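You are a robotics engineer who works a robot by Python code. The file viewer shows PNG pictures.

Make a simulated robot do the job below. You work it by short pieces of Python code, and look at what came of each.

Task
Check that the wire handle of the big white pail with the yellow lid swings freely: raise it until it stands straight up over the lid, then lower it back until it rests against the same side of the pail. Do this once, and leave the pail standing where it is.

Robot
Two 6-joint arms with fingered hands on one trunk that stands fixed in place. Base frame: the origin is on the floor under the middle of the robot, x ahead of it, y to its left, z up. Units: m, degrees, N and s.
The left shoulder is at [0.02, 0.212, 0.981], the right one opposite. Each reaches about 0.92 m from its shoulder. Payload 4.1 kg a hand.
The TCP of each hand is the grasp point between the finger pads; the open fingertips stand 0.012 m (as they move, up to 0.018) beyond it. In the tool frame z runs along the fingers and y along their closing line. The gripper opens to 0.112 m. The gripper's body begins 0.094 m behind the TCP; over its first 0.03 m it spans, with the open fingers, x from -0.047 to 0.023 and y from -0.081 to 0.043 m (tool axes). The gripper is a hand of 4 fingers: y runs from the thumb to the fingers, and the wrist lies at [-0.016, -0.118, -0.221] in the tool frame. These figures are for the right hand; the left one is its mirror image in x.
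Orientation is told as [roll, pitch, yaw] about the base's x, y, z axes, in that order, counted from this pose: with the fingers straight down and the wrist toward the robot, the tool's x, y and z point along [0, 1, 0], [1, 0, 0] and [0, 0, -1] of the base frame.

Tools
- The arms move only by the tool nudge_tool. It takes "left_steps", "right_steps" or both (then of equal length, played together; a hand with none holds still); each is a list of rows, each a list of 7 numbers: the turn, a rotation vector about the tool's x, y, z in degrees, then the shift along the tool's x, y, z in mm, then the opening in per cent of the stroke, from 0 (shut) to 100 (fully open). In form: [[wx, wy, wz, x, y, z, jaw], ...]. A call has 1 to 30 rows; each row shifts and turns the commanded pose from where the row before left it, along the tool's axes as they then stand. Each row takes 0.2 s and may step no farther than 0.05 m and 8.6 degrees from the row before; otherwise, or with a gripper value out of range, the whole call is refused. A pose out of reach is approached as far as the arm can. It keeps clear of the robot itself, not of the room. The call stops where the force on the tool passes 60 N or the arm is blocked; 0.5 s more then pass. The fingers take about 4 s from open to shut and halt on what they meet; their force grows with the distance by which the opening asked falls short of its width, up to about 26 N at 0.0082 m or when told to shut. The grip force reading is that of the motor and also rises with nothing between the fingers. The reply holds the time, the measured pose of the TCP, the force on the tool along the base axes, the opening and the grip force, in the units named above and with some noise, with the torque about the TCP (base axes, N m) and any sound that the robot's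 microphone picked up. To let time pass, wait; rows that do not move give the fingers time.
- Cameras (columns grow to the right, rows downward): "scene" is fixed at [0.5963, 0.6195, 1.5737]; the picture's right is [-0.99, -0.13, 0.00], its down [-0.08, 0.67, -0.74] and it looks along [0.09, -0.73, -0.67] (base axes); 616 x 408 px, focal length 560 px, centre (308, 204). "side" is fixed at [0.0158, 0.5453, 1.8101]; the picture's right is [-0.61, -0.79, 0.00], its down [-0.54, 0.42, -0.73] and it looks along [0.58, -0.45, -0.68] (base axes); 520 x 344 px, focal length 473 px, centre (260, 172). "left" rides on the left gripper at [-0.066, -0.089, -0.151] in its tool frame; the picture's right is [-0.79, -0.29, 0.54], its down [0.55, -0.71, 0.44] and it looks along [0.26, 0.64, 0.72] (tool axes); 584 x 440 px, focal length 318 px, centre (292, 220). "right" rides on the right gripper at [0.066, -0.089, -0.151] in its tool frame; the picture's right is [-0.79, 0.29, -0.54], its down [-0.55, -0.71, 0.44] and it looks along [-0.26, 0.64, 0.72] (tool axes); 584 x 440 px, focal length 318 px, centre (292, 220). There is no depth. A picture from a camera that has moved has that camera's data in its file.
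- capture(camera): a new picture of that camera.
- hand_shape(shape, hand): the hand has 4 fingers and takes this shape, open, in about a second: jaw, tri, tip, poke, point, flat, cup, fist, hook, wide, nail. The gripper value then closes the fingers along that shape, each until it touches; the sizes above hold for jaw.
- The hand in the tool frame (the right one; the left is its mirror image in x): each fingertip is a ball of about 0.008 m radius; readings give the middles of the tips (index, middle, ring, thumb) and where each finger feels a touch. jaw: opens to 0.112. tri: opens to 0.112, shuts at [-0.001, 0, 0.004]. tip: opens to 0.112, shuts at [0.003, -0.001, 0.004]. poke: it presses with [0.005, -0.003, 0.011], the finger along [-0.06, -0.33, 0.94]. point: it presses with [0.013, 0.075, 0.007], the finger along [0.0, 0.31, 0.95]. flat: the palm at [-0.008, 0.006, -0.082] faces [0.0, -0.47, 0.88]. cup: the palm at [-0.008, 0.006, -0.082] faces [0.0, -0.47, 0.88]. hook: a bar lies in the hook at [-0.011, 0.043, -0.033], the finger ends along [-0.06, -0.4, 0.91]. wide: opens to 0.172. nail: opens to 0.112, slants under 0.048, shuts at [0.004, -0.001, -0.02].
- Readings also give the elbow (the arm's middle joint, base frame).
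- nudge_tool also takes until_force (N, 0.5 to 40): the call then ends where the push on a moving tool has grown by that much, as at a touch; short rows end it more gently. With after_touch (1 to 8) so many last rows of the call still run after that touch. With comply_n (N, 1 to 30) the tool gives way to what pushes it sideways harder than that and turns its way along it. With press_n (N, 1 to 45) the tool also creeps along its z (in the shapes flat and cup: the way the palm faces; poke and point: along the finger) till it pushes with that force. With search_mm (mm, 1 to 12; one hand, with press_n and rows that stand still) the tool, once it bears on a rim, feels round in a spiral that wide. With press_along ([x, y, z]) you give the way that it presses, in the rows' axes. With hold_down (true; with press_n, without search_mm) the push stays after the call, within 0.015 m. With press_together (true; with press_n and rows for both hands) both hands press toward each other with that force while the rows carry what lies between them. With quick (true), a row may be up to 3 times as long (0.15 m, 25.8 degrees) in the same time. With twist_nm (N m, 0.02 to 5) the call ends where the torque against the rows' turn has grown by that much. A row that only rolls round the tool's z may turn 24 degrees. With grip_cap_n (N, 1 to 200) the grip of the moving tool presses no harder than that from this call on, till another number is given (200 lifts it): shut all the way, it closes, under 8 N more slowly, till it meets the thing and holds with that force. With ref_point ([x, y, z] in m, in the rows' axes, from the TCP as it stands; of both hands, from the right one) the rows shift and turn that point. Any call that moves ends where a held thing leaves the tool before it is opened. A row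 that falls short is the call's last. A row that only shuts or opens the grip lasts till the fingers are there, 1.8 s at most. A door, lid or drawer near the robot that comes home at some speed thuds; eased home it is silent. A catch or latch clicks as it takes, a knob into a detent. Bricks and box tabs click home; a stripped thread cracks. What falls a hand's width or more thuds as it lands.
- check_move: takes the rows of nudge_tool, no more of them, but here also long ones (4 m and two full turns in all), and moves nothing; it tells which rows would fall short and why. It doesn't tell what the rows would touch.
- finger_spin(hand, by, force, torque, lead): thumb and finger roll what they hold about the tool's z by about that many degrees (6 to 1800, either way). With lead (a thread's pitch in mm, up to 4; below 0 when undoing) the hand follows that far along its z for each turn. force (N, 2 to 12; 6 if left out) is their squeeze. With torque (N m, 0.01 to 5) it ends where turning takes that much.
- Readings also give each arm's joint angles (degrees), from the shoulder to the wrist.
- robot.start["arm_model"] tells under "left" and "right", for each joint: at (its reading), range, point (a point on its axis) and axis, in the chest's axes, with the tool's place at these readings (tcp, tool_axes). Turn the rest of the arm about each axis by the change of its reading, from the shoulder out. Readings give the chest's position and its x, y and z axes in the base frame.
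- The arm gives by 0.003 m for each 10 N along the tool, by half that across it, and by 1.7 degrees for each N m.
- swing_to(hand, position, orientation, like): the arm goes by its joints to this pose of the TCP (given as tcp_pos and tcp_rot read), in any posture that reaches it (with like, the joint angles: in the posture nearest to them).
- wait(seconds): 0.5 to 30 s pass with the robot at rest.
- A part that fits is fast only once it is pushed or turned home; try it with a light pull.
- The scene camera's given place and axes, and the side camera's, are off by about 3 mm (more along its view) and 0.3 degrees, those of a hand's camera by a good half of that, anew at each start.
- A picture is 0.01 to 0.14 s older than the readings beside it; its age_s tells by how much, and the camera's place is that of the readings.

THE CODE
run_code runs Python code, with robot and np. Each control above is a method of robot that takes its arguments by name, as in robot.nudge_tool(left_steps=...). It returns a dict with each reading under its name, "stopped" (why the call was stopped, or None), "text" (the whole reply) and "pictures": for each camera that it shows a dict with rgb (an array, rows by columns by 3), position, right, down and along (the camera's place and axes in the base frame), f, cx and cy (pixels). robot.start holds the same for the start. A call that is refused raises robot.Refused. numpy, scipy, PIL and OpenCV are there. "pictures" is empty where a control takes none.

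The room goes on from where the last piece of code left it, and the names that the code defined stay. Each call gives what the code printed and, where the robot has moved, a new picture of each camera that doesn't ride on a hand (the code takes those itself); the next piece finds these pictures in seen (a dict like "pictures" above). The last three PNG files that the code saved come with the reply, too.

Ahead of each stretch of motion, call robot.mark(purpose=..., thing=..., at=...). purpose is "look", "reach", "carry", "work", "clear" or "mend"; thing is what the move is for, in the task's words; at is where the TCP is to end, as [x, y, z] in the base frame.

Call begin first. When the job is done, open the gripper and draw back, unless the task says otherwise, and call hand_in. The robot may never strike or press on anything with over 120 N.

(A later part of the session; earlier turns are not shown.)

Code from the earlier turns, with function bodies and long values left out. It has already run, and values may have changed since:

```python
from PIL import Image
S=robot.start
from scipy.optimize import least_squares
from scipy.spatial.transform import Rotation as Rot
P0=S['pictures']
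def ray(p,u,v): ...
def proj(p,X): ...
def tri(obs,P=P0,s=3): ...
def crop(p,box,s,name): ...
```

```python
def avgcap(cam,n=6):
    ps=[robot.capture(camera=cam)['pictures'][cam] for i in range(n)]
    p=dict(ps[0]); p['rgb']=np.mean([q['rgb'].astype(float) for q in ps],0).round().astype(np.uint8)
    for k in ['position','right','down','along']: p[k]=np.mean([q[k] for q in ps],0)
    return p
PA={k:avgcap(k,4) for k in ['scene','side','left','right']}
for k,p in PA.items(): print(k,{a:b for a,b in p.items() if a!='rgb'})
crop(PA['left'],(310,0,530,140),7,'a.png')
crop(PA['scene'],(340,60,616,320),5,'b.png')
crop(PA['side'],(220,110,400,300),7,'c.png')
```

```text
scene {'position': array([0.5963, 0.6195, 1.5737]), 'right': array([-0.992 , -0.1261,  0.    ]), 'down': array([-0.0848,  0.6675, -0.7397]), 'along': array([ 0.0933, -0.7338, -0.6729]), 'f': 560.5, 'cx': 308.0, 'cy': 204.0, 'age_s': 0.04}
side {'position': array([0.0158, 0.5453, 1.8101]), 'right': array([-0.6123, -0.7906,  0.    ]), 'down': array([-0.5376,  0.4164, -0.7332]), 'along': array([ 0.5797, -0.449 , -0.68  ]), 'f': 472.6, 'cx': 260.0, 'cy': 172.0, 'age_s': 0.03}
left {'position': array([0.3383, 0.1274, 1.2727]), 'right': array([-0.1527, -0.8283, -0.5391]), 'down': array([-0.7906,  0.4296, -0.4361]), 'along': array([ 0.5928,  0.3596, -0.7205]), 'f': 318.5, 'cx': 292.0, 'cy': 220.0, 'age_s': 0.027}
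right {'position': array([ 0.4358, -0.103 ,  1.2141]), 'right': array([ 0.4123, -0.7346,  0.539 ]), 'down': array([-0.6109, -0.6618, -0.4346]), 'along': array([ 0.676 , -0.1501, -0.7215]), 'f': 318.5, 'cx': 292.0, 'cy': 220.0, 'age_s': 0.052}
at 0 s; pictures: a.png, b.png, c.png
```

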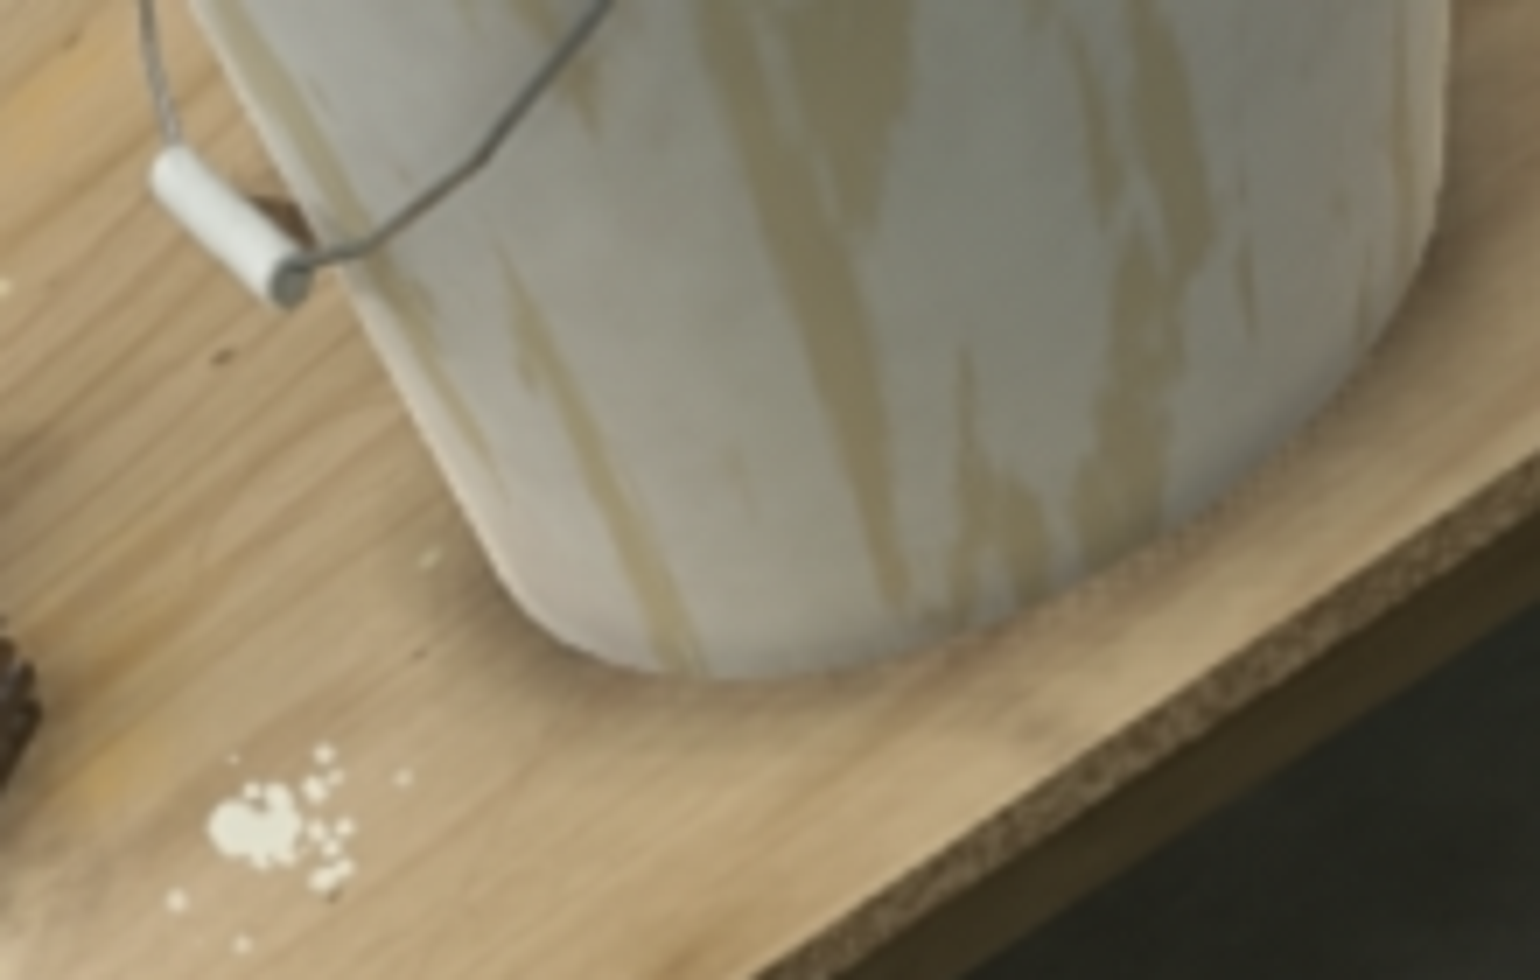

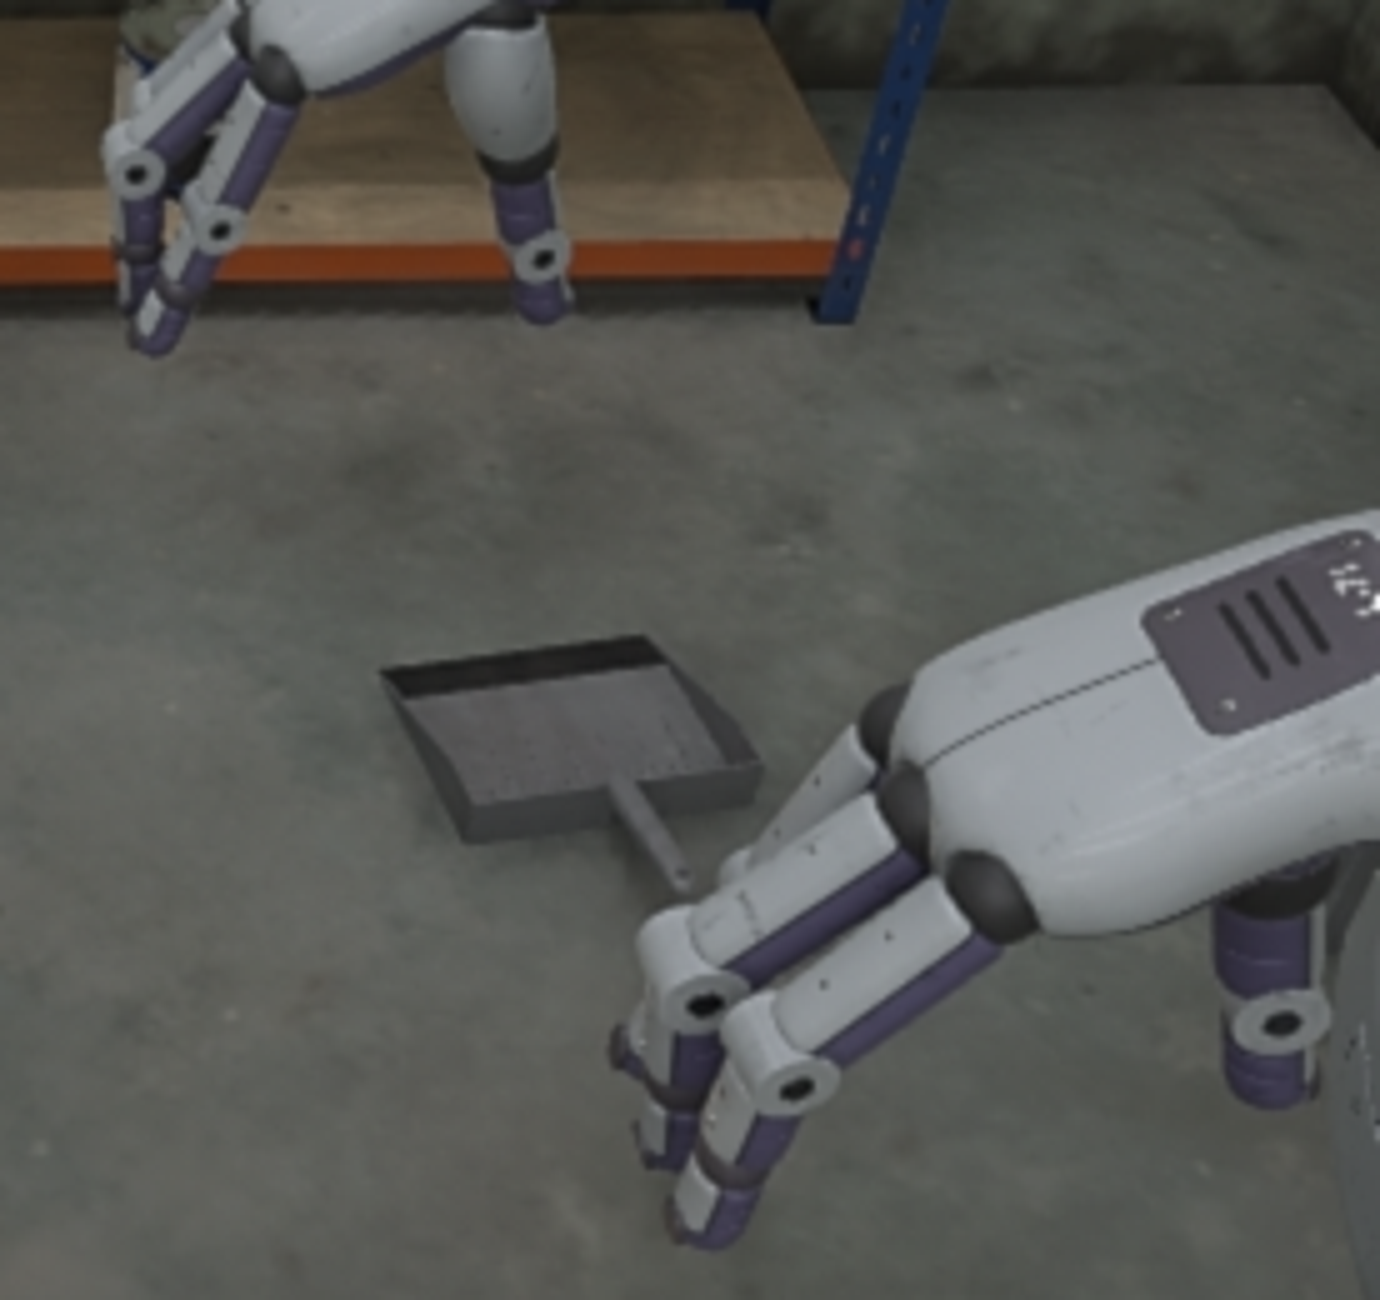

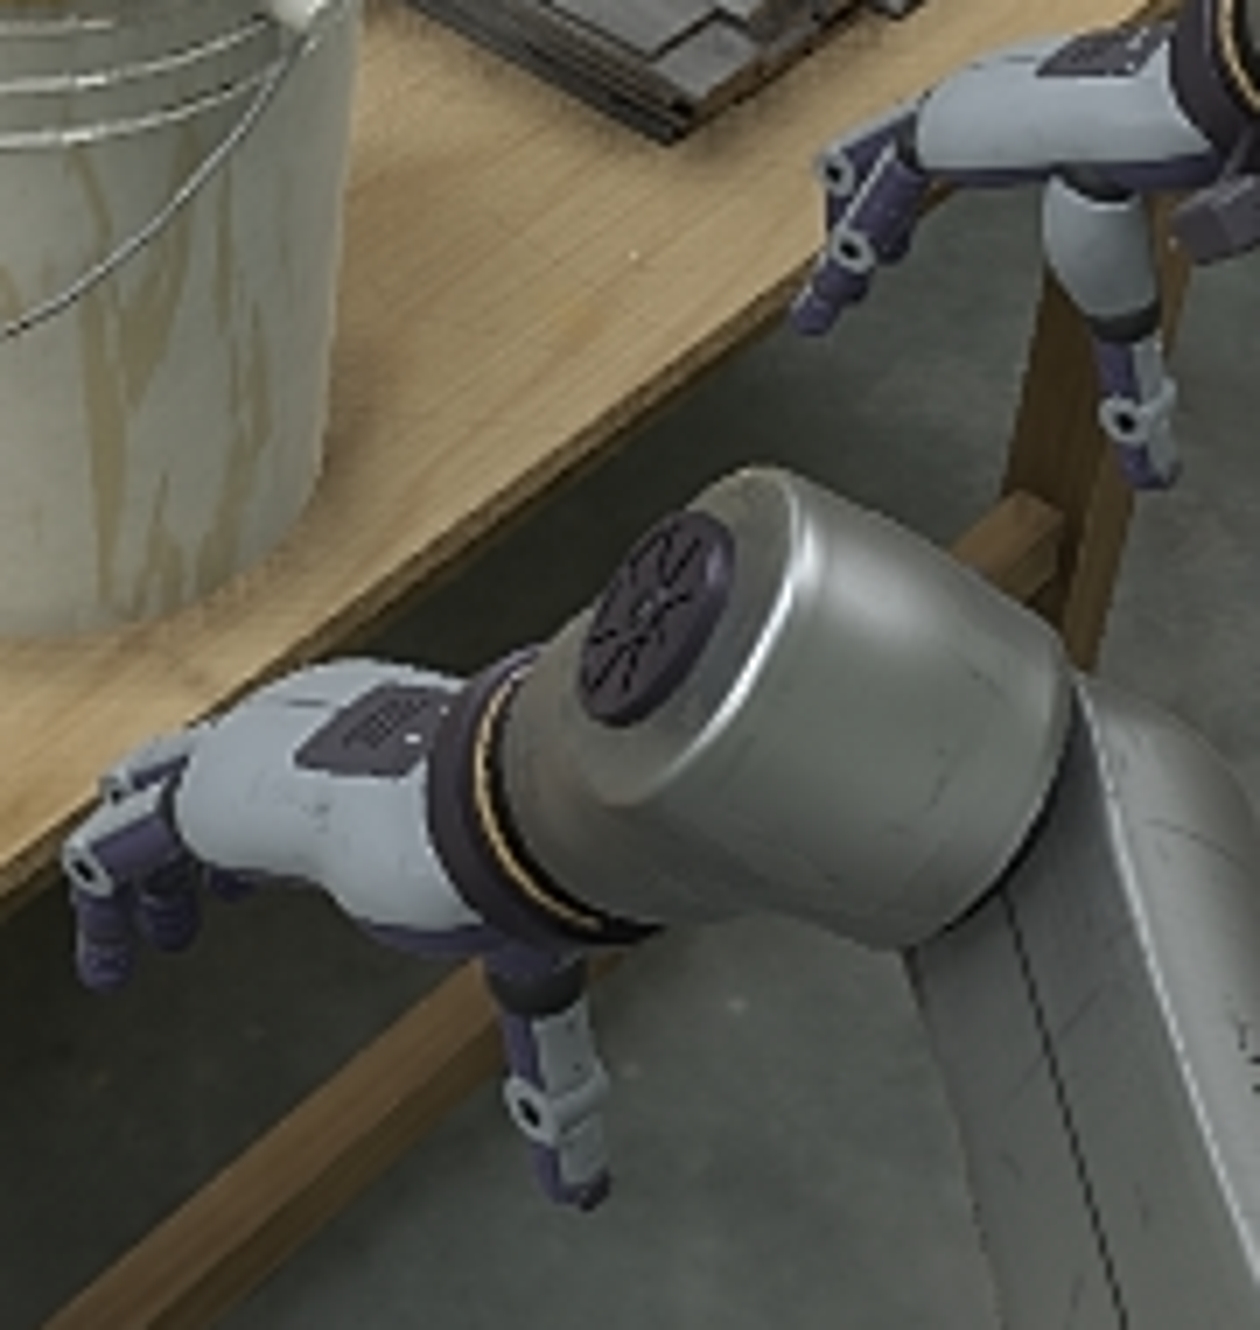

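```python
R0=np.array([[0,1,0],[1,0,0],[0,0,-1.]]).T
def rpy2R(r): return Rot.from_euler('xyz',r,degrees=True).as_matrix()@R0
def R2rpy(R): return Rot.from_matrix(R@R0.T).as_euler('xyz',degrees=True)
def pose(r,h='left'): return np.array(r[h+'_tcp_pos']),rpy2R(r[h+'_tcp_rot'])
def cv_(pts,off,s): return np.array(pts,float)/s+np.array(off)
sc=lambda p:cv_(p,(0,20),5); sd=lambda p:cv_(p,(140,30),8); rt=lambda p:cv_(p,(190,0),5); lf=lambda p:cv_(p,(310,0),7)
wireobs={'scene':sc([(1216,515),(1208,640),(1166,800),(1100,945),(1008,1068),(905,1157),(795,1210),(500,1210),(400,1165),(295,1080),(200,962),(132,820),(92,660),(88,605)]),
 'side':sd([(985,688),(935,765),(850,870),(760,950),(660,1015),(560,1052),(480,1065),(440,1060),(270,935),(238,880),(222,780),(218,680)]),
 'right':rt([(735,72),(600,90),(450,102),(300,102),(200,95),(150,80)]),
 'left':lf([(600,5),(540,82),(480,158),(420,205),(365,248),(315,258),(172,135),(152,60),(146,5)])}
lidtop={'scene':sc([(22,440),(62,335),(160,240),(330,150),(520,98),(730,80),(900,94),(1050,150),(1140,235),(1163,305),(1130,405),(1040,495),(900,578),(730,637),(560,662),(400,665),(250,645),(130,603)]),
 'side':sd([(163,365),(200,265),(290,185),(450,118),(660,95),(850,120),(1000,180),(1090,265),(1106,330),(1060,440),(950,520),(800,572),(620,592),(450,578),(300,530),(200,455)]),
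 'right':rt([(1230,5),(1330,95),(1430,170),(1480,183),(1496,155),(1465,75),(1425,5)])}
lidbot={'scene':sc([(200,668),(350,710),(500,722),(700,700),(900,635),(1050,545)]),'side':sd([(300,578),(450,625),(620,642),(800,622),(950,570)]),'right':rt([(1060,5),(1200,130),(1340,228),(1400,247)])}
bot={'scene':sc([(540,1400),(650,1462),(780,1480),(950,1440),(1080,1355),(1150,1270)]),'side':sd([(400,1245),(500,1330),(690,1370),(850,1335),(970,1250)]),'left':lf([(540,625),(620,665),(740,680),(900,655),(1100,572),(1300,425),(1400,310)]),'right':rt([(45,620),(110,740),(220,840),(350,912),(450,932),(530,912)])}
ribs={'scene':[sc([(300,735),(500,766),(700,745),(900,678),(1050,580)]),sc([(300,797),(520,838),(700,820),(900,757),(1050,662)]),sc([(300,857),(550,907),(700,893),(900,832),(1050,740)])],
 'right':[rt([(885,5),(1050,140),(1200,248),(1300,288)]),rt([(820,130),(1000,272),(1200,362)]),rt([(525,5),(700,190),(900,348),(1100,435)])]}
sil={'scene':sc([(260,860),(380,1105),(480,1310),(1160,900),(1172,1150)]),'side':sd([(290,800),(360,1110),(1045,720),(1018,1100)]),'left':lf([(192,5),(400,400),(490,560),(1450,20),(1443,180)]),'right':rt([(225,5),(130,290),(55,490),(1080,462),(900,605),(700,780)])}
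ties=[dict(scene=(435/3,1164/3),left=tuple(lf([(177,899)])[0]),right=(417/3,129/3),side=(488/3,655/3)),
 dict(scene=(508/3,1146/3),left=tuple(lf([(243,943)])[0]),right=(394/3,161/3),side=(524/3,669/3)),
 dict(scene=(495/3,1035/3),left=tuple(lf([(404,776)])[0]),right=(514/3,226/3),side=tuple(sd([(378,1416)])[0])),
 dict(scene=tuple(sc([(87,1520)])[0]),left=tuple(lf([(222,356)])[0]),side=tuple(sd([(67,1042)])[0])),
 dict(scene=(55/3,1077/3),side=(382/3,512/3),left=(902/3,208/3)),
 dict(scene=tuple(sc([(368,303)])[0]),side=tuple(sd([(527,230)])[0])),
 dict(scene=tuple(sc([(535,380)])[0]),side=tuple(sd([(547,335)])[0])),
 dict(scene=(822/3,64/3),side=(1308/3,211/3))]
gn=dict(scene=sc([(785,1222)])[0],side=sd([(417,1063)])[0],left=lf([(290,284)])[0],right=rt([(127,40)])[0])
gf=dict(scene=sc([(510,1227)])[0],side=sd([(270,960)])[0],left=lf([(174,170)])[0])
pv=dict(scene=sc([(1225,478)])[0],right=rt([(786,70)])[0],side=sd([(1003,655)])[0])
pl,Rl=pose(S,'left');pr,Rr=pose(S,'right')
tl=pl+np.array(S['left_fingertips'])@Rl.T; tr=pr+np.array(S['right_fingertips'])@Rr.T
print((proj(PA['scene'],np.vstack([tl,tr]))-(340,60))*5); print((proj(PA['side'],np.vstack([tl,tr]))-(220,110))*7)
cams=['scene','side','left','right']
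def adj(p,d):
    q=dict(p);Rm=Rot.from_rotvec(d[3:]).as_matrix()
    B=np.array([p['right'],p['down'],p['along']]).T
    q['position']=p['position']+B@d[:3]
    B2=B@Rm
    q['right'],q['down'],q['along']=B2.T
    return q
def dpoly(pts,poly):
    a=poly[:-1];d=poly[1:]-a
    t=np.clip(((pts[:,None]-a)*d).sum(2)/(d*d).sum(1),0,1)
    e=pts[:,None]-(a+t[...,None]*d);n=np.linalg.norm(e,axis=2);i=n.argmin(1);k=np.arange(len(pts))
    return n[k,i]*np.sign(d[i,0]*e[k,i,1]-d[i,1]*e[k,i,0])
names='cx cy zt rl zl zb rb zp yaw th a b ap rg hg rt z1 z2 z3 dr'.split()
x0=np.array([.945,-.035,1.17,.155,1.15,.803,.125,1.114,.15,-.78,.168,.22,.172,.215,.04,.148,1.125,1.105,1.085,.003])
def frame(m):
    ax=np.array([np.cos(m['yaw']),np.sin(m['yaw']),0]);ay=np.array([-ax[1],ax[0],0]);return np.array([m['cx'],m['cy'],m['zp']]),ax,ay
Z=np.array([0,0,1.])
def wire(m,th=None,N=14):
    C,ax,ay=frame(m);th=m['th'] if th is None else th
    rad=ay*np.cos(th)+Z*np.sin(th);t=np.linspace(0,np.pi,N+1)
    return C-np.outer(m['a']*np.cos(t),ax)+np.outer(m['b']*np.sin(t),rad)
def circ(m,r,z):
    t=np.linspace(0,2*np.pi,181);return np.stack([m['cx']+r*np.cos(t),m['cy']+r*np.sin(t),z+0*t],1)
def rw(m,z): return m['rb']+(m['rt']-m['rb'])*(z-m['zb'])/(m['zl']-m['zb'])
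def res(x,N=14,verbose=False):
    m=dict(zip(names,x));n=len(names)
    Pc={k:adj(PA[k],x[n+6*i:n+6*i+6]) for i,k in enumerate(cams)}
    out={}
    C,ax,ay=frame(m);rad=ay*np.cos(m['th'])+Z*np.sin(m['th'])
    for k,p in Pc.items():
        out['w'+k]=dpoly(wireobs[k],proj(p,wire(m,N=N)))/.3
        if k in lidtop: out['lt'+k]=dpoly(lidtop[k],proj(p,circ(m,m['rl'],m['zt'])))/.5; out['lb'+k]=dpoly(lidbot[k],proj(p,circ(m,m['rl'],m['zl'])))/.5
        out['b'+k]=dpoly(bot[k],proj(p,circ(m,m['rb'],m['zb'])))/.7
        if k in ribs:
            for j,z in enumerate(['z1','z2','z3']): out[z+k]=dpoly(ribs[k][j],proj(p,circ(m,rw(m,m[z])+m['dr'],m[z])))/.7
        from scipy.spatial import ConvexHull
        pts=proj(p,np.vstack([circ(m,m['rb'],m['zb'])[:-1],circ(m,m['rt'],m['zl'])[:-1]]));h=ConvexHull(pts).vertices
        out['s'+k]=dpoly(sil[k],pts[np.r_[h,h[0]]])/.7
        out['gn'+k]=(proj(p,C+rad*m['rg']-ax*m['hg'])[0]-gn[k])/.5
        if k in gf: out['gf'+k]=(proj(p,C+rad*m['rg']+ax*m['hg'])[0]-gf[k])/.8
        if k in pv: out['pv'+k]=(proj(p,C-ax*m['ap'])[0]-pv[k])/.6
    for j,t in enumerate(ties):
        X,_=tri(t,Pc,1); out['t%d'%j]=np.concatenate([(proj(Pc[k],X)[0]-np.array(uv))/.5 for k,uv in t.items()])
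        if j<4: out['tz%d'%j]=np.array([(X[2]-m['zb'])/.001])
    for i,k in enumerate(cams):
        f=1 if i<2 else .6
        out['pr'+k]=x[n+6*i:n+6*i+6]/(f*np.array([.002,.002,.004,.0035,.0035,.0035]))
    if verbose:
        for k,v in out.items(): print(k,np.round(v,1))
        return m,Pc
    return np.concatenate(list(out.values()))
for N in (12,14,16):
    f=least_squares(res,np.r_[x0,np.zeros(24)],args=(N,),x_scale=.001,loss='soft_l1',max_nfev=40)
    print(N,f.cost)
    if N==14: fit=f
M,PC=res(fit.x,14,True);print({k:round(v,4) for k,v in M.items()})
```

```text
[[ 634.3405 1055.2239]
 [ 658.983  1140.9629]
 [ 689.8091 1214.9597]
 [1249.0342 1075.7044]
 [ 141.7718  340.9055]
 [ 127.6487  299.6581]
 [ 120.3747  250.8896]
 [ 527.4722  303.7107]]
[[ 222.3614  872.2236]
 [ 160.472   921.2232]
 [  99.5373  959.9363]
 [ 563.1426 1168.0372]
 [ 802.121   310.4308]
 [ 837.2224  275.8999]
 [ 876.1822  236.7315]
 [1138.7052  457.0611]]
12 74.76640189097812
14 52.7632953742253
16 62.79891474250612
wscene [ 1.  -0.4  0.6 -0.3  0.  -1.2 -0.7  0.5  0.5  0.2 -1.5 -1.3  0.2  0.8]
ltscene [-0.9 -0.8  0.2  1.3  1.2  0.6  1.2 -0.6 -1.6  0.1  0.5  0.1  1.   1.7
  0.2 -0.1  0.4  1.5]
lbscene [-3.2 -2.  -0.2  0.5 -0.1 -0.9]
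bscene [-0.6 -0.3  0.5 -0.3 -1.1  0. ]
z1scene [-0.6  0.7  0.5 -0.3 -1.1]
z2scene [-0.4  0.6  0.2 -0.1 -0.5]
z3scene [ 0.6  0.4  0.1 -0.3 -0.2]
sscene [ 0.6  0.3  0.  -0.3  0.2]
gnscene [0.1 0.4]
gfscene [ 0.5 -0.2]
pvscene [-0.3  1. ]
wside [ 0.2  0.1 -0.7 -0.2 -0.2  0.3 -0.8  0.1  0.6 -1.5  0.6 -0.3]
ltside [-0.3 -0.2  0.7  1.5  0.7 -0.6 -0.9 -0.3 -0.4  0.2  0.2  0.  -0.4 -0.5
 -0.5 -0.5]
lbside [ 0.5 -0.3  0.2  0.6  0.8]
bside [-0.2  0.1  0.7  0.5  0.4]
sside [ 0.   0.2 -0.  -0.5]
gnside [0.6 0.8]
gfside [0.6 0.2]
pvside [0.8 1.2]
wleft [ 0.6 -0.2 -0.8  0.5 -0.2  1.1  0.   0.   0.3]
bleft [ 0.3  0.2  0.5  0.3 -0.2 -0.6  0.6]
sleft [-0.6 -1.3 -0.5 -0.3 -0. ]
gnleft [-0.1 -1.5]
gfleft [ 0.2 -0.1]
wright [ 1.7 -0.7 -1.6  0.2 -0.4  0.9]
ltright [-0.2  0.4  1.4 -0.7 -0.   0.7  1.4]
lbright [-0.2  0.3  0.7  0. ]
bright [ 0.4 -0.4 -2.  -0.7  0.5  0. ]
z1right [ 2.  -0.9 -0.5  0.5]
z2right [ 0.4 -0.3 -0.1]
z3right [ 0.2 -0.3 -0.4  0.5]
sright [-2.7  1.   1.3  0.2  1.4 -0.8]
gnright [-0.5  0.4]
pvright [0.7 0.1]
t0 [-0.5  0.6 -0.4  0.9  0.8 -0.5  0.8 -0.2]
tz0 [-0.5]
t1 [ 1.8 -1.1  0.6  0.6  0.7  0.4 -1.6 -0.3]
tz1 [0.4]
t2 [-0.5 -0.5 -0.2  0.5  0.4 -0.3  0.3  0.3]
tz2 [0.3]
t3 [-0.2 -0.1 -0.  -0.1  0.1  0.2]
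tz3 [-0.6]
t4 [-0.1 -0.4 -0.1  0.3  0.  -0.1]
t5 [ 0.3  0.7  0.  -0.4]
t6 [-0.1 -0.   0.   0. ]
t7 [-0.3 -0.6 -0.1  0.5]
prscene [-0.5 -0.3  0.8 -1.4 -0.3 -0.1]
prside [-0.4 -0.2  0.1 -0.3 -0.8  0.3]
prleft [ 0.2  2.   0.2 -2.6 -0.3 -0. ]
prright [ 0.4 -0.2 -0.5 -0.9 -0.7  0.4]
{'cx': np.float64(0.9439), 'cy': np.float64(-0.0348), 'zt': np.float64(1.1621), 'rl': np.float64(0.154), 'zl': np.float64(1.1449), 'zb': np.float64(0.7988), 'rb': np.float64(0.1251), 'zp': np.float64(1.1108), 'yaw': np.float64(0.1414), 'th': np.float64(-0.7894), 'a': np.float64(0.1667), 'b': np.float64(0.2194), 'ap': np.float64(0.1678), 'rg': np.float64(0.2156), 'hg': np.float64(0.0395), 'rt': np.float64(0.1426), 'z1': np.float64(1.125), 'z2': np.float64(1.0999), 'z3': np.float64(1.0744), 'dr': np.float64(0.0037)}
at 0 s; pictures: none, as the robot has not moved
```

```python
tipobs=[('scene',tl[2],cv_((712,1212),(340,60),5)),('scene',tl[3],cv_((1269,1068),(340,60),5)),('scene',tr[3],cv_((542,297),(340,60),5)),('scene',tr[0],cv_((155,334),(340,60),5)),
('side',tl[2],cv_((103,965),(220,110),7)),('side',tl[1],cv_((167,925),(220,110),7)),('side',tl[3],cv_((568,1175),(220,110),7)),('side',tr[0],cv_((813,315),(220,110),7)),('side',tr[3],cv_((1147,464),(220,110),7))]
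def res2(x,N=14):
    n=len(names);Pc={k:adj(PA[k],x[n+6*i:n+6*i+6]) for i,k in enumerate(cams)}
    return np.concatenate([res(x,N)]+[(proj(Pc[k],X)[0]-uv)/.8 for k,X,uv in tipobs])
fit=least_squares(res2,fit.x,x_scale=.001,loss='soft_l1',max_nfev=40)
n=len(names);M=dict(zip(names,map(float,fit.x)));PC={k:adj(PA[k],fit.x[n+6*i:n+6*i+6]) for i,k in enumerate(cams)}
print({k:round(v,4) for k,v in M.items()});print(fit.x[n:].reshape(4,6));print(res2(fit.x)[-18:])
print(np.sqrt(np.diag(np.linalg.inv(fit.jac.T@fit.jac)))[:n])
print(wire(M)[:8]); print(wire(M,np.pi/2)[:8])
AM=S['arm_model'];CH=np.array([0,0,.981])
def fk(q,h='left',full=False):
    a=AM[h];R=np.eye(3);t=np.zeros(3);pts=[]
    for i in range(7):
        p=np.array(a['point'][i]);ax=np.array(a['axis'][i]);pts.append(R@p+t+CH)
        if i==2: continue
        Ri=Rot.from_rotvec(ax/np.linalg.norm(ax)*np.radians(q[i]-a['at'][i])).as_matrix()
        t=t+R@(p-Ri@p);R=R@Ri
    o=(R@np.array(a['tcp'])+t+CH,R@np.array(a['tool_axes']).T)
    return o+(np.array(pts),) if full else o
IDX=[0,1,3,4,5,6]
def ik(p,R,q0,h='left'):
    rg=np.array(AM[h]['range'])[IDX]
    def f(v):
        q=np.zeros(7);q[IDX]=v;pp,RR=fk(q,h);return np.r_[(pp-p)*1000,Rot.from_matrix(RR@R.T).as_rotvec()*200]
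    s=least_squares(f,np.clip(np.array(q0)[IDX],rg[:,0]+.1,rg[:,1]-.1),bounds=(rg[:,0],rg[:,1]),max_nfev=60)
    q=np.zeros(7);q[IDX]=s.x;return q,np.linalg.norm(s.fun)
for e in (2,10,20,30,40,50,60):
    q=np.array(AM['left']['at']);q[3]=e;pts=fk(q,full=True)[2];print(e,np.linalg.norm(pts[5]-pts[1]))
```

```text
{'cx': 0.9465, 'cy': -0.0367, 'zt': 1.1627, 'rl': 0.1545, 'zl': 1.1454, 'zb': 0.7985, 'rb': 0.1254, 'zp': 1.1112, 'yaw': 0.141, 'th': -0.7895, 'a': 0.1672, 'b': 0.2199, 'ap': 0.1683, 'rg': 0.2161, 'hg': 0.0396, 'rt': 0.143, 'z1': 1.1254, 'z2': 1.1002, 'z3': 1.0747, 'dr': 0.0037}
[[-0.0027 -0.0009  0.0024 -0.0034 -0.001   0.0002]
 [ 0.001  -0.0013 -0.0001 -0.0001 -0.0038 -0.0004]
 [ 0.0006  0.0012  0.0004 -0.0041 -0.0001 -0.    ]
 [ 0.0024 -0.0001 -0.0006 -0.0022 -0.0007  0.0015]]
[-0.6454 -0.0806  0.3396  0.8911 -0.3126 -0.3996 -0.2949 -0.2722  0.9585
 -0.1006  0.4198  0.1266  0.6594 -0.3028 -0.1159 -0.1758  0.4007 -0.5246]
[0.0016 0.0012 0.001  0.0005 0.001  0.0018 0.0006 0.001  0.0029 0.0026
 0.0006 0.0009 0.001  0.0009 0.0006 0.001  0.0012 0.0012 0.0012 0.0011]
[[ 0.781  -0.0602  1.1112]
 [ 0.7803 -0.0255  1.0765]
 [ 0.788   0.0087  1.0435]
 [ 0.8036  0.0405  1.0139]
 [ 0.8263  0.0685  0.9891]
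 [ 0.8551  0.0913  0.9705]
 [ 0.8885  0.1076  0.959 ]
 [ 0.9248  0.1166  0.9551]]
[[ 0.781  -0.0602  1.1112]
 [ 0.7852 -0.0596  1.1601]
 [ 0.7974 -0.0578  1.2066]
 [ 0.8171 -0.055   1.2483]
 [ 0.8433 -0.0513  1.2831]
 [ 0.8747 -0.0469  1.3093]
 [ 0.9097 -0.0419  1.3256]
 [ 0.9465 -0.0367  1.3311]]
2 0.6582118302958486
10 0.6646627391145195
20 0.6682560270736871
30 0.6668571745893355
40 0.66047742156245
50 0.6491680945069438
60 0.6330204530677548
at 0 s; pictures: none, as the robot has not moved
```

```python
def gpose(th,u,phi,psi,depth,m=None):
    m=M if m is None else m
    C,ax,ay=frame(m);W=wire(m,th);i=int(u);G=W[i]+(u-i)*(W[i+1]-W[i])
    tw=W[i+1]-W[i];tw/=np.linalg.norm(tw)
    rad=ay*np.cos(th)+Z*np.sin(th);nn=-ay*np.sin(th)+Z*np.cos(th)
    z=ax*np.cos(np.radians(phi))-rad*np.sin(np.radians(phi));R=np.array([np.cross(nn,z),nn,z]).T
    R=Rot.from_rotvec(tw*np.radians(psi)).as_matrix()@R
    return G+depth*R[:,2],R
def sdf(X,m=None):
    m=M if m is None else m
    r=np.hypot(X[:,0]-m['cx'],X[:,1]-m['cy']);z=X[:,2]
    def box(r0,z0,z1):
        a=r-r0;b=np.maximum(z0-z,z-z1);return np.hypot(np.maximum(a,0),np.maximum(b,0))+np.minimum(np.maximum(a,b),0)
    d=np.minimum(box(rw(m,np.clip(z,m['zb'],m['zl'])),m['zb'],m['zl']),box(m['rl'],m['zl'],m['zt']))
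    for k in ('z1','z2','z3'): d=np.minimum(d,box(rw(m,m[k])+.006,m[k]-.003,m[k]+.003))
    return d
def handpts(gap):
    g=gap/2+.008;L=[]
    for a,b,r0,r1 in [((-.007,g,.004),(-.012,.03+g/3,-.06),.009,.013),((.011,g,.004),(.011,.025+g,-.035),.009,.012),((.029,g,0),(.032,.02+g,-.035),.009,.012),((0,-g,.003),(0,-.04-g/3,-.07),.0095,.018)]:
        for t in np.linspace(0,1,6): L.append(np.r_[np.array(a)*(1-t)+np.array(b)*t,r0+(r1-r0)*t])
    return np.array(L)
def clear(p,R,gap):
    H=handpts(gap);return (sdf(p+H[:,:3]@R.T)-H[:,3]).min()
ths=np.linspace(M['th'],np.pi/2,10)
for u,phi,ps0,ps1 in [(2.5,10,0,0),(2.5,20,0,0),(2.7,10,0,0),(2.7,15,-20,-20),(2.7,15,-30,0),(2.7,15,0,15),(2.5,20,-30,15)]:
    print('---',u,phi,ps0,ps1);q=np.array(AM['left']['at'])
    for th,ps in zip(ths,np.linspace(ps0,ps1,10)):
        p,R=gpose(th,u,phi,ps,.005);q,e=ik(p,R,q);pts=fk(q,full=True)[2]
        print(round(np.degrees(th)),np.round(p,3),np.round(q[IDX]),'err %.1f clr %.3f %.3f'%(e,clear(p,R,.002),clear(p,R,.03)),np.round(pts[5],2),np.round(pts[3],2))
```

```text
] [ -15.   81.    2. -164.    9.  114.] err 102.6 clr 0.002 0.009 [0.63 0.04 1.16] [0.38 0.13 1.03]
45 [0.801 0.025 1.193] [ -11.   79.    2. -103.  -26.   41.] err 69.8 clr 0.014 0.007 [0.64 0.14 1.19] [0.39 0.16 1.04]
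60 [0.804 0.001 1.211] [ -13.   74.    2. -137.  -28.   62.] err 46.6 clr 0.032 0.027 [0.61 0.11 1.24] [0.38 0.16 1.07]
75 [ 0.808 -0.026  1.223] [ -17.   72.    2. -157.  -31.   68.] err 21.1 clr 0.046 0.044 [0.59 0.07 1.27] [0.37 0.14 1.09]
90 [ 0.812 -0.056  1.227] [ -20.   61.   27. -164.  -20.   61.] err 2.7 clr 0.047 0.047 [0.58 0.03 1.28] [0.34 0.15 1.16]
--- 2.5 20 0 0
-45 [0.801 0.024 1.03 ] [ -18.  106.    2. -151.   69.  172.] err 49.4 clr 0.006 0.002 [ 0.61 -0.07  0.91] [0.35 0.07 0.89]
-30 [0.798 0.042 1.054] [ -13.  104.    2. -164.   66.  172.] err 52.2 clr 0.012 0.012 [ 0.63 -0.03  0.91] [0.36 0.09 0.89]
-15 [0.796 0.054 1.081] [ -13.  101.    2. -164.   61.  166.] err 79.2 clr 0.016 0.017 [ 0.63 -0.02  0.94] [0.37 0.1  0.91]
0 [0.796 0.058 1.111] [ -14.   96.    2. -164.   51.  151.] err 105.6 clr 0.015 0.012 [ 0.64 -0.01  0.99] [0.37 0.1  0.94]
15 [0.796 0.054 1.141] [ -15.   88.    2. -164.   29.  134.] err 120.1 clr 0.005 0.002 [0.64 0.01 1.08] [0.38 0.12 0.99]
30 [0.798 0.043 1.168] [ -7.  83.   2. -83. -38.  39.] err 71.2 clr 0.002 0.009 [0.66 0.19 1.13] [0.39 0.17 1.  ]
45 [0.801 0.025 1.192] [  -9.   76.    2. -117.  -35.   61.] err 52.9 clr 0.013 0.006 [0.63 0.17 1.21] [0.39 0.18 1.05]
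60 [0.804 0.001 1.21 ] [ -12.   72.    2. -141.  -36.   72.] err 28.5 clr 0.033 0.026 [0.61 0.13 1.26] [0.38 0.17 1.08]
75 [ 0.808 -0.026  1.222] [ -16.   70.    2. -159.  -38.   76.] err 2.3 clr 0.045 0.043 [0.59 0.08 1.28] [0.37 0.15 1.1 ]
90 [ 0.812 -0.056  1.226] [ -19.   61.   22. -164.  -29.   67.] err 22.4 clr 0.046 0.046 [0.58 0.05 1.29] [0.34 0.16 1.16]
--- 2.7 10 0 0
-45 [0.804 0.031 1.023] [ -17.  107.    2. -148.   70.  172.] err 21.6 clr 0.006 0.001 [ 0.61 -0.07  0.91] [0.35 0.07 0.88]
-30 [0.801 0.051 1.049] [ -12.  105.    2. -163.   67.  172.] err 35.3 clr 0.015 0.013 [ 0.63 -0.02  0.9 ] [0.36 0.1  0.89]
-15 [0.799 0.063 1.079] [ -13.  101.    2. -164.   63.  160.] err 60.1 clr 0.018 0.019 [ 0.64 -0.02  0.94] [0.37 0.1  0.91]
0 [0.799 0.067 1.111] [ -14.   97.    2. -164.   55.  146.] err 84.3 clr 0.017 0.013 [ 0.64 -0.01  0.99] [0.37 0.1  0.93]
15 [0.799 0.063 1.143] [ -15.   91.    2. -164.   41.  130.] err 100.8 clr 0.006 0.004 [ 0.64 -0.    1.05] [0.38 0.11 0.97]
30 [0.801 0.051 1.173] [ -14.   80.    2. -164.    6.  114.] err 101.3 clr 0.006 0.011 [0.63 0.05 1.17] [0.38 0.14 1.04]
45 [0.804 0.032 1.199] [ -11.   79.    2. -103.  -26.   41.] err 66.1 clr 0.020 0.013 [0.64 0.15 1.19] [0.39 0.16 1.04]
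60 [0.807 0.006 1.218] [ -13.   74.    2. -136.  -27.   61.] err 42.2 clr 0.039 0.034 [0.61 0.11 1.25] [0.38 0.16 1.07]
75 [ 0.812 -0.023  1.231] [ -17.   71.    2. -156.  -30.   67.] err 16.1 clr 0.054 0.052 [0.59 0.07 1.27] [0.37 0.14 1.1 ]
90 [ 0.816 -0.055  1.235] [ -20.   62.   22. -164.  -23.   61.] err 6.7 clr 0.056 0.056 [0.58 0.04 1.28] [0.35 0.15 1.15]
--- 2.7 15 -20 -20
-45 [0.803 0.032 1.025] [ -18.  108.    2. -148.   79.  172.] err 54.6 clr 0.004 -0.005 [ 0.6  -0.08  0.9 ] [0.35 0.06 0.88]
-30 [0.801 0.051 1.051] [ -13.  106.    2. -163.   77.  172.] err 33.7 clr 0.015 0.007 [ 0.62 -0.03  0.89] [0.36 0.09 0.88]
-15 [0.799 0.063 1.08 ] [ -13.  103.    2. -164.   74.  170.] err 50.6 clr 0.017 0.012 [ 0.63 -0.02  0.92] [0.37 0.1  0.89]
0 [0.798 0.067 1.113] [ -14.  100.    2. -164.   68.  158.] err 88.1 clr 0.019 0.015 [ 0.63 -0.02  0.96] [0.37 0.1  0.92]
15 [0.799 0.062 1.144] [ -16.   95.    2. -164.   57.  144.] err 119.6 clr 0.009 0.012 [ 0.63 -0.02  1.01] [0.37 0.1  0.95]
30 [0.801 0.05  1.174] [ -17.   88.    2. -164.   36.  126.] err 139.3 clr 0.003 0.002 [ 0.63 -0.01  1.09] [0.38 0.1  0.99]
45 [0.804 0.03  1.2  ] [ -7.  85.   2. -71. -49.  15.] err 34.9 clr 0.017 0.010 [0.67 0.19 1.1 ] [0.39 0.17 0.99]
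60 [0.807 0.005 1.219] [ -8.  79.   2. -95. -45.  28.] err 21.0 clr 0.034 0.029 [0.65 0.18 1.18] [0.39 0.17 1.03]
75 [ 0.811 -0.025  1.231] [ -11.   75.    2. -117.  -43.   39.] err 0.3 clr 0.050 0.047 [0.63 0.14 1.23] [0.38 0.16 1.06]
90 [ 0.816 -0.057  1.235] [ -15.   63.   25. -126.  -35.   32.] err 15.5 clr 0.057 0.058 [0.61 0.1  1.27] [0.36 0.17 1.14]
--- 2.7 15 -30 0
-45 [0.803 0.033 1.025] [ -18.  108.    2. -148.   84.  172.] err 77.0 clr 0.004 -0.007 [ 0.6  -0.08  0.9 ] [0.35 0.06 0.88]
-30 [0.8   0.052 1.051] [ -13.  106.    2. -163.   80.  172.] err 46.2 clr 0.015 0.006 [ 0.62 -0.04  0.89] [0.36 0.09 0.88]
-15 [0.799 0.063 1.081] [ -13.  103.    2. -164.   76.  171.] err 51.0 clr 0.016 0.011 [ 0.63 -0.02  0.91] [0.37 0.1  0.89]
0 [0.798 0.067 1.113] [ -14.  100.    2. -164.   68.  158.] err 88.1 clr 0.019 0.015 [ 0.63 -0.02  0.96] [0.37 0.1  0.92]
15 [0.799 0.062 1.144] [ -15.   94.    2. -164.   54.  142.] err 117.7 clr 0.009 0.011 [ 0.63 -0.02  1.02] [0.38 0.1  0.95]
30 [0.801 0.05  1.174] [ -16.   85.    2. -164.   25.  121.] err 129.0 clr 0.004 0.005 [0.63 0.01 1.12] [0.38 0.11 1.01]
45 [0.804 0.031 1.199] [ -8.  82.   2. -84. -40.  27.] err 50.7 clr 0.020 0.010 [0.66 0.19 1.15] [0.39 0.17 1.02]
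60 [0.807 0.005 1.218] [ -11.   75.    2. -120.  -35.   50.] err 33.1 clr 0.038 0.032 [0.63 0.15 1.23] [0.38 0.17 1.06]
75 [ 0.812 -0.024  1.23 ] [ -15.   71.    2. -150.  -35.   65.] err 7.8 clr 0.054 0.051 [0.6  0.09 1.27] [0.37 0.15 1.09]
90 [ 0.816 -0.055  1.234] [ -20.   62.   21. -164.  -26.   64.] err 16.8 clr 0.055 0.055 [0.58 0.04 1.29] [0.35 0.15 1.15]
--- 2.7 15 0 15
-45 [0.804 0.031 1.024] [ -17.  106.    2. -150.   69.  172.] err 35.8 clr 0.006 0.001 [ 0.61 -0.07  0.91] [0.35 0.07 0.88]
-30 [0.801 0.05  1.049] [ -12.  104.    2. -164.   65.  172.] err 45.3 clr 0.015 0.014 [ 0.63 -0.02  0.9 ] [0.36 0.1  0.89]
-15 [0.799 0.063 1.079] [ -12.  100.    2. -164.   59.  162.] err 74.9 clr 0.018 0.018 [ 0.64 -0.01  0.94] [0.37 0.1  0.91]
0 [0.799 0.067 1.11 ] [ -13.   95.    2. -164.   48.  146.] err 99.1 clr 0.016 0.012 [ 0.64 -0.    1.  ] [0.38 0.11 0.94]
15 [0.799 0.063 1.142] [ -13.   84.    2. -164.   16.  129.] err 107.9 clr 0.005 0.002 [0.64 0.05 1.12] [0.38 0.13 1.01]
30 [0.801 0.051 1.172] [  -9.   78.    2. -116.  -24.   68.] err 78.9 clr 0.005 0.014 [0.64 0.16 1.2 ] [0.39 0.17 1.04]
45 [0.804 0.032 1.198] [ -12.   71.    2. -155.  -27.   93.] err 53.1 clr 0.020 0.015 [0.61 0.11 1.25] [0.38 0.17 1.09]
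60 [0.807 0.007 1.217] [ -15.   70.    2. -164.  -31.   88.] err 28.0 clr 0.041 0.035 [0.6  0.09 1.27] [0.37 0.16 1.1 ]
75 [ 0.811 -0.022  1.23 ] [ -19.   53.   44. -164.   -6.   73.] err 19.9 clr 0.052 0.053 [0.57 0.05 1.27] [0.32 0.18 1.2 ]
90 [ 0.816 -0.054  1.235] [ -20.   55.   42. -164.   -7.   60.] err 52.9 clr 0.054 0.053 [0.57 0.03 1.27] [0.32 0.17 1.19]
--- 2.5 20 -30 15
-45 [0.8   0.026 1.031] [ -18.  108.    2. -151.   84.  172.] err 83.2 clr 0.004 -0.006 [ 0.6  -0.08  0.9 ] [0.35 0.06 0.88]
-30 [0.797 0.043 1.055] [ -14.  106.    2. -164.   80.  172.] err 52.3 clr 0.013 0.005 [ 0.62 -0.04  0.89] [0.36 0.09 0.88]
-15 [0.796 0.054 1.083] [ -13.  103.    2. -164.   74.  172.] err 63.4 clr 0.014 0.009 [ 0.63 -0.03  0.92] [0.36 0.09 0.9 ]
0 [0.796 0.058 1.112] [ -15.   99.    2. -164.   64.  158.] err 100.4 clr 0.017 0.014 [ 0.63 -0.03  0.97] [0.37 0.09 0.92]
15 [0.796 0.054 1.141] [ -16.   93.    2. -164.   45.  139.] err 125.5 clr 0.006 0.006 [ 0.63 -0.02  1.04] [0.38 0.1  0.96]
30 [0.798 0.042 1.169] [ -7.  86.   2. -71. -43.  27.] err 65.3 clr 0.003 0.006 [0.67 0.19 1.09] [0.39 0.17 0.99]
45 [0.801 0.025 1.192] [  -9.   76.    2. -117.  -35.   61.] err 52.9 clr 0.013 0.006 [0.63 0.17 1.21] [0.39 0.18 1.05]
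60 [0.804 0.001 1.21 ] [ -14.   70.    2. -155.  -35.   83.] err 26.3 clr 0.033 0.026 [0.6  0.11 1.27] [0.37 0.16 1.1 ]
75 [ 0.808 -0.026  1.222] [ -18.   54.   38. -164.  -14.   77.] err 13.7 clr 0.044 0.044 [0.58 0.06 1.28] [0.33 0.18 1.19]
90 [ 0.812 -0.055  1.226] [ -20.   54.   42. -164.  -11.   64.] err 58.9 clr 0.045 0.044 [0.57 0.04 1.27] [0.32 0.17 1.2 ]
at 0 s; pictures: none, as the robot has not moved
```

```python
def rod(ax,a):
    K=np.array([[0,-ax[2],ax[1]],[ax[2],0,-ax[0]],[-ax[1],ax[0],0]]);return np.eye(3)+np.sin(a)*K+(1-np.cos(a))*K@K
AA={h:dict(p=np.array(AM[h]['point'])[IDX],a=np.array(AM[h]['axis'])[IDX]/np.linalg.norm(np.array(AM[h]['axis'])[IDX],axis=1)[:,None],at=np.array(AM[h]['at'])[IDX],rg=np.array(AM[h]['range'])[IDX],tcp=np.array(AM[h]['tcp']),R=Rot.from_matrix(np.array(AM[h]['tool_axes']).T).as_matrix()) for h in AM}
def fk6(q,h='left'):
    a=AA[h];R=np.eye(3);t=np.zeros(3);ps=[];xs=[]
    for i in range(6):
        p=a['p'][i];ps.append(R@p+t+CH);xs.append(R@a['a'][i])
        Ri=rod(a['a'][i],np.radians(q[i]-a['at'][i]));t=t+R@(p-Ri@p);R=R@Ri
    return R@a['tcp']+t+CH,R@a['R'],np.array(ps),np.array(xs)
def ik6(p,R,q0,h='left',it=40):
    q=np.array(q0,float);rg=AA[h]['rg']
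    for k in range(it):
        pp,RR,ps,xs=fk6(q,h);e=np.r_[p-pp,.2*Rot.from_matrix(R@RR.T).as_rotvec()]
        if np.linalg.norm(e)<1e-4:break
        J=np.vstack([np.cross(xs,pp-ps).T,.2*xs.T])
        d=np.degrees(np.linalg.solve(J.T@J+(1e-5+.02*np.linalg.norm(e))*np.eye(6),J.T@e))
        q=np.clip(q+d*min(1,25/abs(d).max()),rg[:,0],rg[:,1])
    return q,np.linalg.norm(e)*1000
rng=np.random.default_rng(0)
def allik(p,R,h='left',n=16):
    out=[]
    for i in range(n):
        rg=AA[h]['rg'];q0=rng.uniform(rg[:,0],rg[:,1]);q0[:3]=[-20,50,70]
        q,e=ik6(p,R,q0,h)
        if e<.5 and not any(abs(q-o).max()<3 for o in out): out.append(q)
    return out
for th in ths[::3]:
    p,R=gpose(th,2.7,10,0,.005);print(round(np.degrees(th)),[np.round(q) for q in allik(p,R)])
for u,phi,ps0,ps1 in [(2.5,10,0,0),(2.7,5,0,0),(2.7,10,10,10),(2.7,15,20,20)]:
    print('---',u,phi,ps0,ps1);q=np.array([-20,80,60,20,-70,0.])
    for th,ps in zip(ths,np.linspace(ps0,ps1,10)):
        p,R=gpose(th,u,phi,ps,.005);q,e=ik6(p,R,q);pts=fk6(q)[2]
        print(round(np.degrees(th)),np.round(q),'err %.1f clr %.3f %.3f'%(e,clear(p,R,.002),clear(p,R,.03)),np.round(pts[4],2),np.round(pts[2],2))
```

```text
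-45 [array([-25.,  87.,  36.,  32., -82.,  -3.]), array([ -15.,   85.,   52., -156.,   91., -169.])]
0 [array([-18.,  62.,  74.,   2., -79., -26.])]
45 [array([-21.,  47.,  72., -15., -40., -53.]), array([-10.,  49.,  59., 142.,  34., 151.])]
90 []
--- 2.5 10 0 0
-45 [-26.  86.  36.  32. -83.  -3.] err 0.0 clr 0.006 0.002 [ 0.59 -0.05  0.91] [0.36 0.05 1.03]
-30 [-23.  77.  54.  21. -86.  -8.] err 0.0 clr 0.012 0.012 [0.59 0.   0.92] [0.36 0.09 1.08]
-15 [-21.  69.  66.  11. -85. -17.] err 0.1 clr 0.015 0.017 [0.58 0.05 0.95] [0.36 0.13 1.12]
0 [-19.  62.  74.   3. -80. -26.] err 0.1 clr 0.014 0.011 [0.58 0.08 0.99] [0.35 0.16 1.15]
15 [-19.  55.  77.  -4. -70. -36.] err 0.0 clr 0.004 0.002 [0.57 0.11 1.04] [0.33 0.18 1.19]
30 [-19.  51.  77. -10. -57. -45.] err 0.0 clr 0.002 0.009 [0.57 0.12 1.09] [0.31 0.19 1.21]
45 [-21.  48.  73. -14. -42. -54.] err 0.0 clr 0.014 0.007 [0.57 0.12 1.15] [0.3  0.19 1.23]
60 [-24.  47.  65. -16. -24. -63.] err 0.0 clr 0.032 0.027 [0.57 0.1  1.2 ] [0.29 0.18 1.23]
75 [-28.  51.  52. -18.  -4. -72.] err 0.0 clr 0.046 0.044 [0.58 0.07 1.24] [0.3  0.15 1.23]
90 [-31.  65.  17. -13.  27. -88.] err 0.5 clr 0.047 0.047 [0.58 0.03 1.28] [0.32 0.08 1.16]
--- 2.7 5 0 0
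-45 [-26.  87.  33.  37. -81.  -9.] err 0.0 clr 0.006 0.001 [ 0.6  -0.06  0.91] [0.35 0.05 1.02]
-30 [-24.  78.  51.  26. -85. -13.] err 0.0 clr 0.015 0.014 [ 0.59 -0.01  0.93] [0.36 0.09 1.07]
-15 [-21.  70.  63.  16. -84. -21.] err 0.1 clr 0.018 0.019 [0.58 0.04 0.96] [0.36 0.12 1.11]
0 [-20.  63.  71.   7. -80. -31.] err 0.1 clr 0.017 0.013 [0.58 0.07 0.99] [0.35 0.15 1.15]
15 [-19.  57.  75.  -0. -71. -41.] err 0.0 clr 0.006 0.004 [0.57 0.1  1.04] [0.33 0.17 1.18]
30 [-20.  52.  76.  -6. -59. -50.] err 0.0 clr 0.007 0.011 [0.57 0.11 1.09] [0.32 0.18 1.21]
45 [-22.  49.  72. -10. -45. -60.] err 0.0 clr 0.021 0.013 [0.57 0.11 1.14] [0.3  0.18 1.22]
60 [-24.  48.  65. -12. -28. -70.] err 0.0 clr 0.038 0.034 [0.57 0.09 1.19] [0.3  0.17 1.23]
75 [-28.  51.  52. -10.  -8. -83.] err 0.0 clr 0.053 0.051 [0.58 0.07 1.24] [0.3  0.15 1.22]
90 [-31.  59.  32. -21.  13. -84.] err 0.0 clr 0.055 0.055 [0.58 0.03 1.27] [0.31 0.1  1.19]
--- 2.7 10 10 10
-45 [-24.  77.  54.  29. -80.   0.] err 0.0 clr 0.007 0.005 [ 0.58 -0.01  0.92] [0.36 0.08 1.08]
-30 [-22.  69.  66.  20. -80.  -8.] err 0.1 clr 0.014 0.012 [0.57 0.03 0.95] [0.36 0.12 1.12]
-15 [-20.  62.  74.  12. -76. -19.] err 0.1 clr 0.017 0.015 [0.57 0.07 0.99] [0.35 0.15 1.15]
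0 [-20.  56.  78.   6. -68. -30.] err 0.0 clr 0.016 0.012 [0.56 0.1  1.03] [0.33 0.17 1.19]
15 [-20.  51.  78.   2. -57. -42.] err 0.0 clr 0.005 0.000 [0.56 0.11 1.08] [0.31 0.18 1.21]
30 [-22.  47.  74.   1. -43. -55.] err 0.0 clr 0.004 0.015 [0.56 0.11 1.14] [0.3  0.19 1.23]
45 [-24.  46.  66.   6. -26. -72.] err 0.0 clr 0.020 0.015 [0.56 0.1  1.19] [0.29 0.18 1.24]
60 [ -25.   49.   45.   60.   -3. -139.] err 4.5 clr 0.041 0.035 [0.56 0.07 1.23] [0.3  0.17 1.23]
75 [ -25.   51.   42.   91.   -4. -172.] err 52.9 clr 0.053 0.054 [0.55 0.04 1.23] [0.3  0.16 1.22]
90 [ -28.   53.   41.   86.   -7. -172.] err 93.4 clr 0.055 0.054 [0.55 0.   1.22] [0.3  0.14 1.22]
--- 2.7 15 20 20
-45 [-22.  70.  67.  20. -75.   7.] err 0.1 clr 0.007 0.007 [0.57 0.03 0.94] [0.36 0.12 1.11]
-30 [-20.  63.  75.  13. -71.  -4.] err 0.1 clr 0.013 0.008 [0.56 0.07 0.97] [0.35 0.15 1.15]
-15 [-19.  56.  79.   9. -64. -16.] err 0.0 clr 0.016 0.012 [0.56 0.1  1.02] [0.33 0.17 1.19]
0 [-19.  50.  79.   6. -53. -29.] err 0.0 clr 0.015 0.010 [0.55 0.12 1.07] [0.31 0.19 1.21]
15 [-21.  46.  75.   8. -39. -45.] err 0.0 clr 0.004 -0.002 [0.55 0.12 1.13] [0.3  0.19 1.23]
30 [-23.  45.  66.  18. -23. -69.] err 0.0 clr 0.002 0.011 [0.56 0.11 1.18] [0.29 0.19 1.24]
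45 [ -19.   47.   46.  110.   -4. -172.] err 11.0 clr 0.020 0.018 [0.56 0.08 1.23] [0.3  0.2  1.23]
60 [ -23.   49.   41.  112.  -11. -172.] err 72.4 clr 0.041 0.036 [0.55 0.04 1.25] [0.3  0.17 1.22]
75 [ -27.   52.   37.  110.  -16. -172.] err 120.3 clr 0.051 0.053 [0.54 0.   1.25] [0.3  0.14 1.22]
90 [ -30.   55.   34.  105.  -19. -172.] err 160.0 clr 0.054 0.052 [ 0.54 -0.03  1.24] [0.3  0.12 1.21]
at 0 s; pictures: none, as the robot has not moved
```

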